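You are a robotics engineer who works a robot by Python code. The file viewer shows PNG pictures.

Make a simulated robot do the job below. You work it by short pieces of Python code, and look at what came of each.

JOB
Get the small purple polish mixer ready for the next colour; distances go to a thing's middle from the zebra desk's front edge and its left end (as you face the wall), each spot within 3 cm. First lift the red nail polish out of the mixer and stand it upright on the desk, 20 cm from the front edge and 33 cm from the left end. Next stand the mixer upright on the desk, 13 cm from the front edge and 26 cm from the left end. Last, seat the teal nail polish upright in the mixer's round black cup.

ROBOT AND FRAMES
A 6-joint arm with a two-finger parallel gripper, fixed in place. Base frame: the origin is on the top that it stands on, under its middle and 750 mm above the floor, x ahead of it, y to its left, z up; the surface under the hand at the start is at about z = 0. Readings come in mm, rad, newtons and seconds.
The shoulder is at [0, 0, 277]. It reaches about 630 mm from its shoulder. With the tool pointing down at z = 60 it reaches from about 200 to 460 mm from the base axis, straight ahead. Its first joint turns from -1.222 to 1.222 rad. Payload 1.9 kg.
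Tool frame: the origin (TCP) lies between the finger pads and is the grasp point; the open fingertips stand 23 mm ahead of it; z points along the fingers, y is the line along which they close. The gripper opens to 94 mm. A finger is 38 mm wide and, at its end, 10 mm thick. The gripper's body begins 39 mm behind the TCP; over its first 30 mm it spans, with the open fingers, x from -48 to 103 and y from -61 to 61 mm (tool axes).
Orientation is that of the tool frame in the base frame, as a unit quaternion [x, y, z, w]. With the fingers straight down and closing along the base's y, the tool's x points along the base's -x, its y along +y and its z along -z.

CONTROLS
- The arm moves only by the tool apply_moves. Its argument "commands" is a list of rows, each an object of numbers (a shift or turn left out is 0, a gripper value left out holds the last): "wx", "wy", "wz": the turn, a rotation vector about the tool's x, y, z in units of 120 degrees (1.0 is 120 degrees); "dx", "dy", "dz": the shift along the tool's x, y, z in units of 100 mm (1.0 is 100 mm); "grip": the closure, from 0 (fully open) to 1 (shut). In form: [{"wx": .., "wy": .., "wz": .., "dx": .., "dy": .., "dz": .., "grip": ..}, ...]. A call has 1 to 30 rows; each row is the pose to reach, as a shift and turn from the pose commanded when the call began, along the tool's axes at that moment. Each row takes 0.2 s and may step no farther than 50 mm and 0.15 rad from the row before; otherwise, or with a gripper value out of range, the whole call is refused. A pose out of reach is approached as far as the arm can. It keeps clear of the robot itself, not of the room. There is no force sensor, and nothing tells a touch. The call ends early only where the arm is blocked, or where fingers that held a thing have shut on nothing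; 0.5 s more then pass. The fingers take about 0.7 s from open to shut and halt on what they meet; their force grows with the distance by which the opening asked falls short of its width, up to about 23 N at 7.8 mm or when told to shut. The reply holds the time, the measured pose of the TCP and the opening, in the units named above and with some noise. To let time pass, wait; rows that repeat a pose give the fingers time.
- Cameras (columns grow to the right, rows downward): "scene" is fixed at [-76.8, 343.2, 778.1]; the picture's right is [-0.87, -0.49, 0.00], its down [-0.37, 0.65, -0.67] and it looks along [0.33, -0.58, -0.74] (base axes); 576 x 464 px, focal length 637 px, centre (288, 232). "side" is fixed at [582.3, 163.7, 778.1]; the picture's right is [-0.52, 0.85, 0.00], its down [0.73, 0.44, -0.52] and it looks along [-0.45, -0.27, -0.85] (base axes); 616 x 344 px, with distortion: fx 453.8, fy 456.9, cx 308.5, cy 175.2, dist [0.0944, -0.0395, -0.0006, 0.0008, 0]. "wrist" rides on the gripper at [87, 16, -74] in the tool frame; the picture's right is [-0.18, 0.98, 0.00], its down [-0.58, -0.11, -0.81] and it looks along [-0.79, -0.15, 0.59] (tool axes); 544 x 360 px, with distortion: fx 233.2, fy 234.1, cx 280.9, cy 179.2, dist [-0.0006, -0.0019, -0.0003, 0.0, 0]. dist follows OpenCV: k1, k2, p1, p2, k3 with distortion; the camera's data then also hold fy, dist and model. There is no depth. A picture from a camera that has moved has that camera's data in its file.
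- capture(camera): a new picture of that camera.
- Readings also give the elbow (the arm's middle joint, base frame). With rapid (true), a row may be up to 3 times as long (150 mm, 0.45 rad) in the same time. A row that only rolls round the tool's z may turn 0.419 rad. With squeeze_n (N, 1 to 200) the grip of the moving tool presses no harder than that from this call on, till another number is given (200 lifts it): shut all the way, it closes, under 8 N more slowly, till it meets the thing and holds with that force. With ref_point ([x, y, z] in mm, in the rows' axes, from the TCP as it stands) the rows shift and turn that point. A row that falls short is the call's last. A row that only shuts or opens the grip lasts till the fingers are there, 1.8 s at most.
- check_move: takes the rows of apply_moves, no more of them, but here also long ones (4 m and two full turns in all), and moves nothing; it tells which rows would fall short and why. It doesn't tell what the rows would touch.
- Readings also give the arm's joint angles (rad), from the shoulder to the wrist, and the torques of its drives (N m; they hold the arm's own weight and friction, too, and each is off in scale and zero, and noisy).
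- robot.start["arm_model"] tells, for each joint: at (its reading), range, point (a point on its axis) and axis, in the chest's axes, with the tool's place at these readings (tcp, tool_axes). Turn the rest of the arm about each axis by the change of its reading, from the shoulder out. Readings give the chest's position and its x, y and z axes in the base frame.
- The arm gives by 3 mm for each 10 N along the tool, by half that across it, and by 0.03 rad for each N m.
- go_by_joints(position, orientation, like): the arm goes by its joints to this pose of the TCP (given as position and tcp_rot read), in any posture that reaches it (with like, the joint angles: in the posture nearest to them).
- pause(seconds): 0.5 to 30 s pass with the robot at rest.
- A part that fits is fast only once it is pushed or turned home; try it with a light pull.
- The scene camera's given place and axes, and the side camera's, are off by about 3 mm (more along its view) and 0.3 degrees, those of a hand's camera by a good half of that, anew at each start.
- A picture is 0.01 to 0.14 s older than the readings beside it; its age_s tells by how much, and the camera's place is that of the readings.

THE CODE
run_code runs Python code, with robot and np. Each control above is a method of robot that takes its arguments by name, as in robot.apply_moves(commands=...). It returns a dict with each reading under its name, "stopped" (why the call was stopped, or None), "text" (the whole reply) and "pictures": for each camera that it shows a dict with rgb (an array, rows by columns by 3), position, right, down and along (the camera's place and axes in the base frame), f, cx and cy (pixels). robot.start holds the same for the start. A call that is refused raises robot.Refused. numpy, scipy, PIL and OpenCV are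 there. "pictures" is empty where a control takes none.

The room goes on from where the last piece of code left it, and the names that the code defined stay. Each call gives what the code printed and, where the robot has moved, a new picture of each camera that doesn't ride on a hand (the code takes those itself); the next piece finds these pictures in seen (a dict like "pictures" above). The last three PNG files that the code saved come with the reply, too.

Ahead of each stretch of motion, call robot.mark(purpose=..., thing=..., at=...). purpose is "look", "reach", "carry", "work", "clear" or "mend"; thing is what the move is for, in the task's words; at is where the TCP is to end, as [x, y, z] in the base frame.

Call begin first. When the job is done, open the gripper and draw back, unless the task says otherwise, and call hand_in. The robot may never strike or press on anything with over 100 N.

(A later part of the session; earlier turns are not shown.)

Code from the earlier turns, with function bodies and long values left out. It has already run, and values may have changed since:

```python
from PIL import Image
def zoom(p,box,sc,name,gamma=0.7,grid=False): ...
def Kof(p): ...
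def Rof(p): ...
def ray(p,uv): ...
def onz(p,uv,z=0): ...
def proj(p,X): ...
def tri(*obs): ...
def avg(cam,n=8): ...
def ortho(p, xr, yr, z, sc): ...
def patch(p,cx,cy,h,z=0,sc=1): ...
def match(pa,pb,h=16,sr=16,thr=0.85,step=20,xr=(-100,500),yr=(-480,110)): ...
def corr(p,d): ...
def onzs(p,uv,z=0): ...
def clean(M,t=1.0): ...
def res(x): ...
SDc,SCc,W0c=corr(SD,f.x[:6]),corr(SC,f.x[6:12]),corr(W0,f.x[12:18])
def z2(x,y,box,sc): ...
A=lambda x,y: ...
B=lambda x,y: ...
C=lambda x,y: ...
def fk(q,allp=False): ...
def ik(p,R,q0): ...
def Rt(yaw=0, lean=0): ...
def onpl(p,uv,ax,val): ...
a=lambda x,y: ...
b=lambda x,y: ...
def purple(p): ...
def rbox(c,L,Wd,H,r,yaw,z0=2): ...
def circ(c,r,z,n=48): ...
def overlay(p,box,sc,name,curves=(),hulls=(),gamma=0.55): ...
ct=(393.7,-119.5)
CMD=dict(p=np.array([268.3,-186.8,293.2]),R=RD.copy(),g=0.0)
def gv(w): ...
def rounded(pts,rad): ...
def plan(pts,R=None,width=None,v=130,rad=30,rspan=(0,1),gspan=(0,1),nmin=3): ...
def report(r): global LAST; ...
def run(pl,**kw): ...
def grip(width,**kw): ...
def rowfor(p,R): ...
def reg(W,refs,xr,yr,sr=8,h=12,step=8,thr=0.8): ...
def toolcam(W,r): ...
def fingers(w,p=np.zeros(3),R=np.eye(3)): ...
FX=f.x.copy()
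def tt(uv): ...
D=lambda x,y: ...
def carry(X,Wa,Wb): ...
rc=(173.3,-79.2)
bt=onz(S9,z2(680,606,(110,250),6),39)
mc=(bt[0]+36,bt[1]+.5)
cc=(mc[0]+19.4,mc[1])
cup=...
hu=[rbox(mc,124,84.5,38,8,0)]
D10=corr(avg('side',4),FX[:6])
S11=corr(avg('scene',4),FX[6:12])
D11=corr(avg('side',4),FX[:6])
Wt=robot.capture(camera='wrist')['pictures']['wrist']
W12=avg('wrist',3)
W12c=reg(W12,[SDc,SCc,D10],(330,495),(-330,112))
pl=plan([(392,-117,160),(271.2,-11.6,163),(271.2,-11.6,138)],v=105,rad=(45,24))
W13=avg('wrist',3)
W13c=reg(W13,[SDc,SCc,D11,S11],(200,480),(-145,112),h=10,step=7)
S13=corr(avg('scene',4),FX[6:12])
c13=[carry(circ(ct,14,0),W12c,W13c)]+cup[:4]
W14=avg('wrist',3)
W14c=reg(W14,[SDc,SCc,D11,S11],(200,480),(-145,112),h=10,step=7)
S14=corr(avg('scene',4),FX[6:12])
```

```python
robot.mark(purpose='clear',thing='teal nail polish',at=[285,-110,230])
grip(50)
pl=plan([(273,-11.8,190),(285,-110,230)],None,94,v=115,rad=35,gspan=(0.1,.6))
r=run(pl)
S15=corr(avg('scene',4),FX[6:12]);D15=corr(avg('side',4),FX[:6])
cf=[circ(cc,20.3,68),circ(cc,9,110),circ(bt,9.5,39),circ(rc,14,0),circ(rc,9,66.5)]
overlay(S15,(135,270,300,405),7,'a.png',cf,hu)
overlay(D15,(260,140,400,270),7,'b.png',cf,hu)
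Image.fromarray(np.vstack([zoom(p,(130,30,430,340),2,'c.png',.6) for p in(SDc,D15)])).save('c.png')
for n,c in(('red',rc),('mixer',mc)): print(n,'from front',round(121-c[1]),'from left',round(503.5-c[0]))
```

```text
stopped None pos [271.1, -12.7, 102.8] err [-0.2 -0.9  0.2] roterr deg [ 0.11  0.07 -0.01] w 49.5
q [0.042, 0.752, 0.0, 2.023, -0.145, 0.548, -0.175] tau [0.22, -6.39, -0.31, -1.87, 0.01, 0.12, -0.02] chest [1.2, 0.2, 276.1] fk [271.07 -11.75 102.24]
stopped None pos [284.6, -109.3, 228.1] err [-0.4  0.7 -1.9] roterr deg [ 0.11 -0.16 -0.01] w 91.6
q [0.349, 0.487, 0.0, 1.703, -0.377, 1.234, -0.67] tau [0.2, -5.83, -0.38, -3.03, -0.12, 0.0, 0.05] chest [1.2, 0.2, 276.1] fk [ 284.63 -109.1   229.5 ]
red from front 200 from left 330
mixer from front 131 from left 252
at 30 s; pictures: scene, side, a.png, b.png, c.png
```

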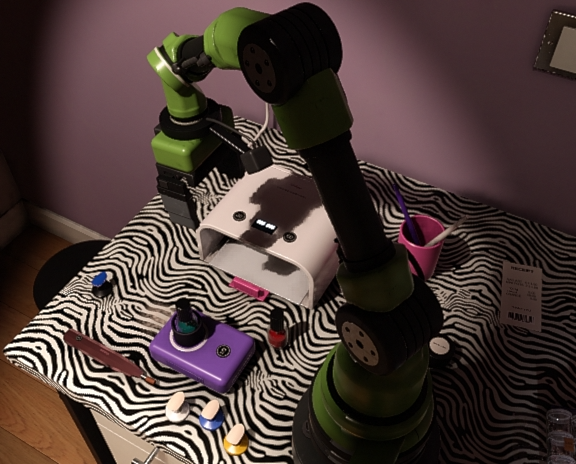

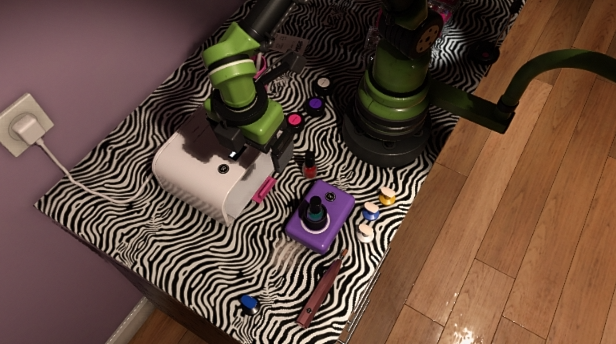

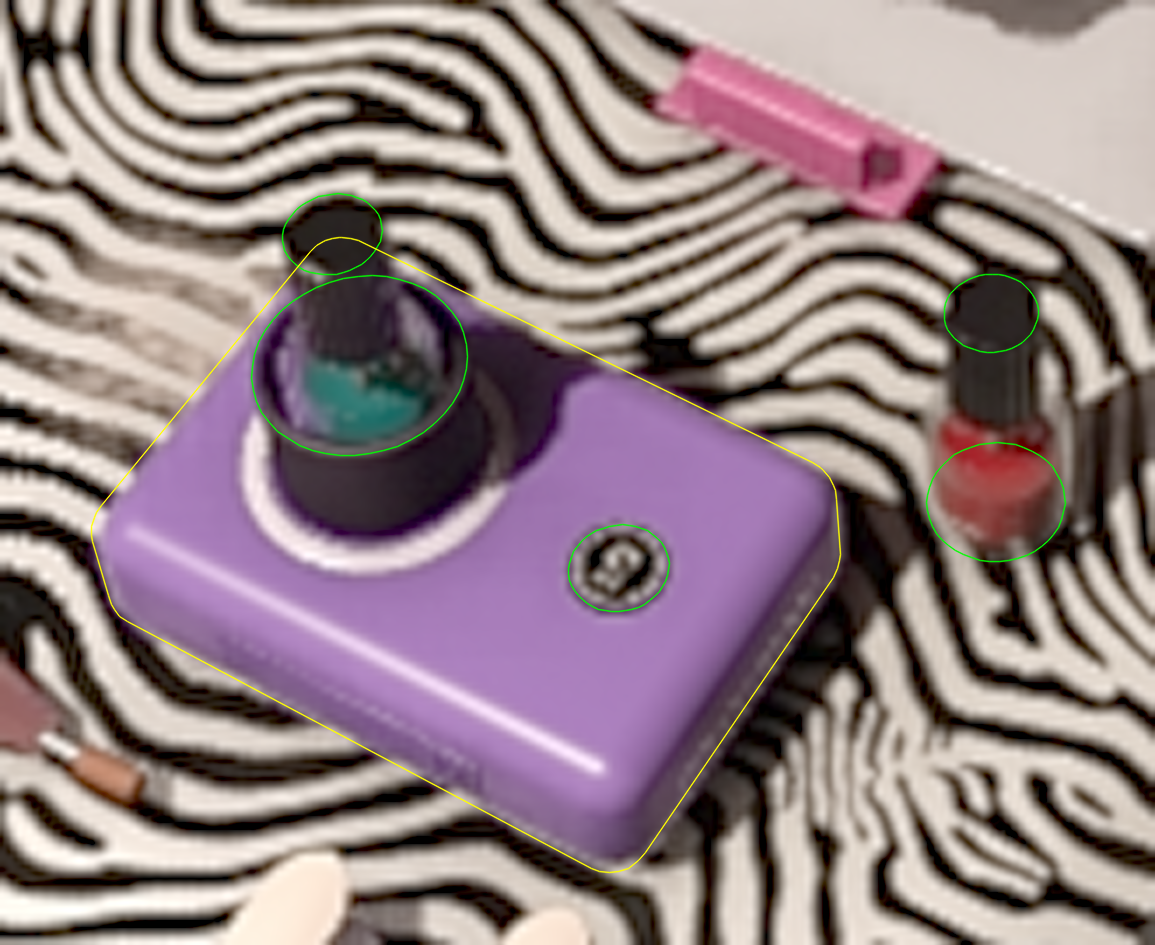

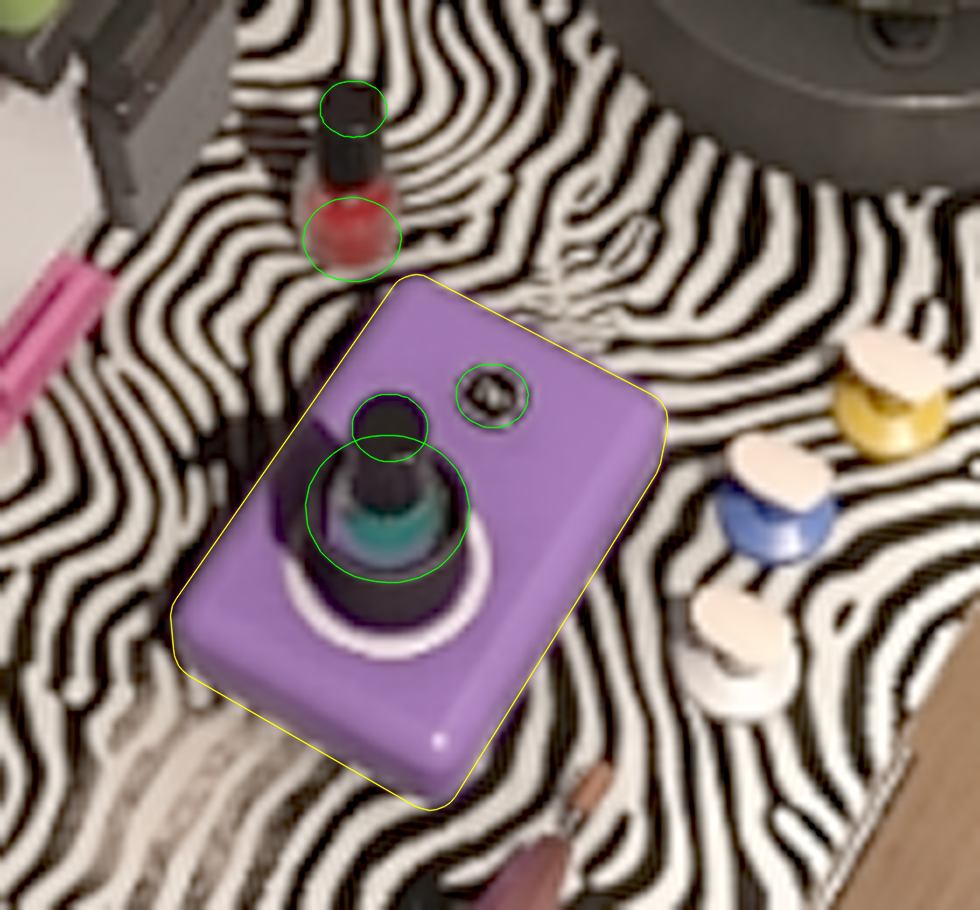

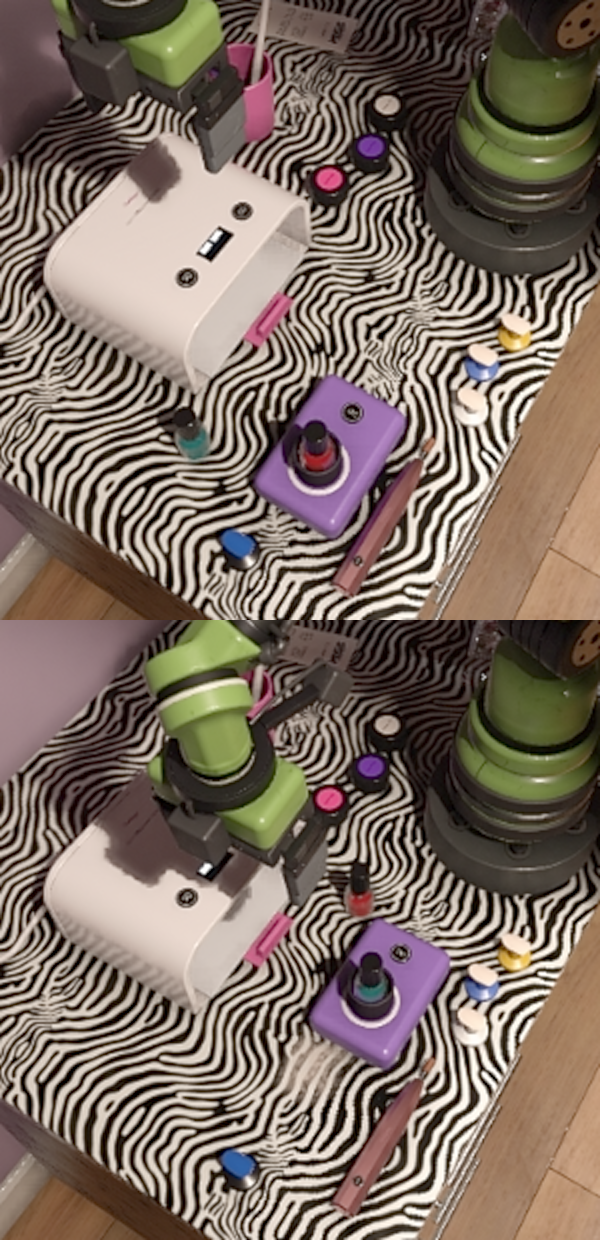

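Request:
hand_in()

```text
Handed in.
```

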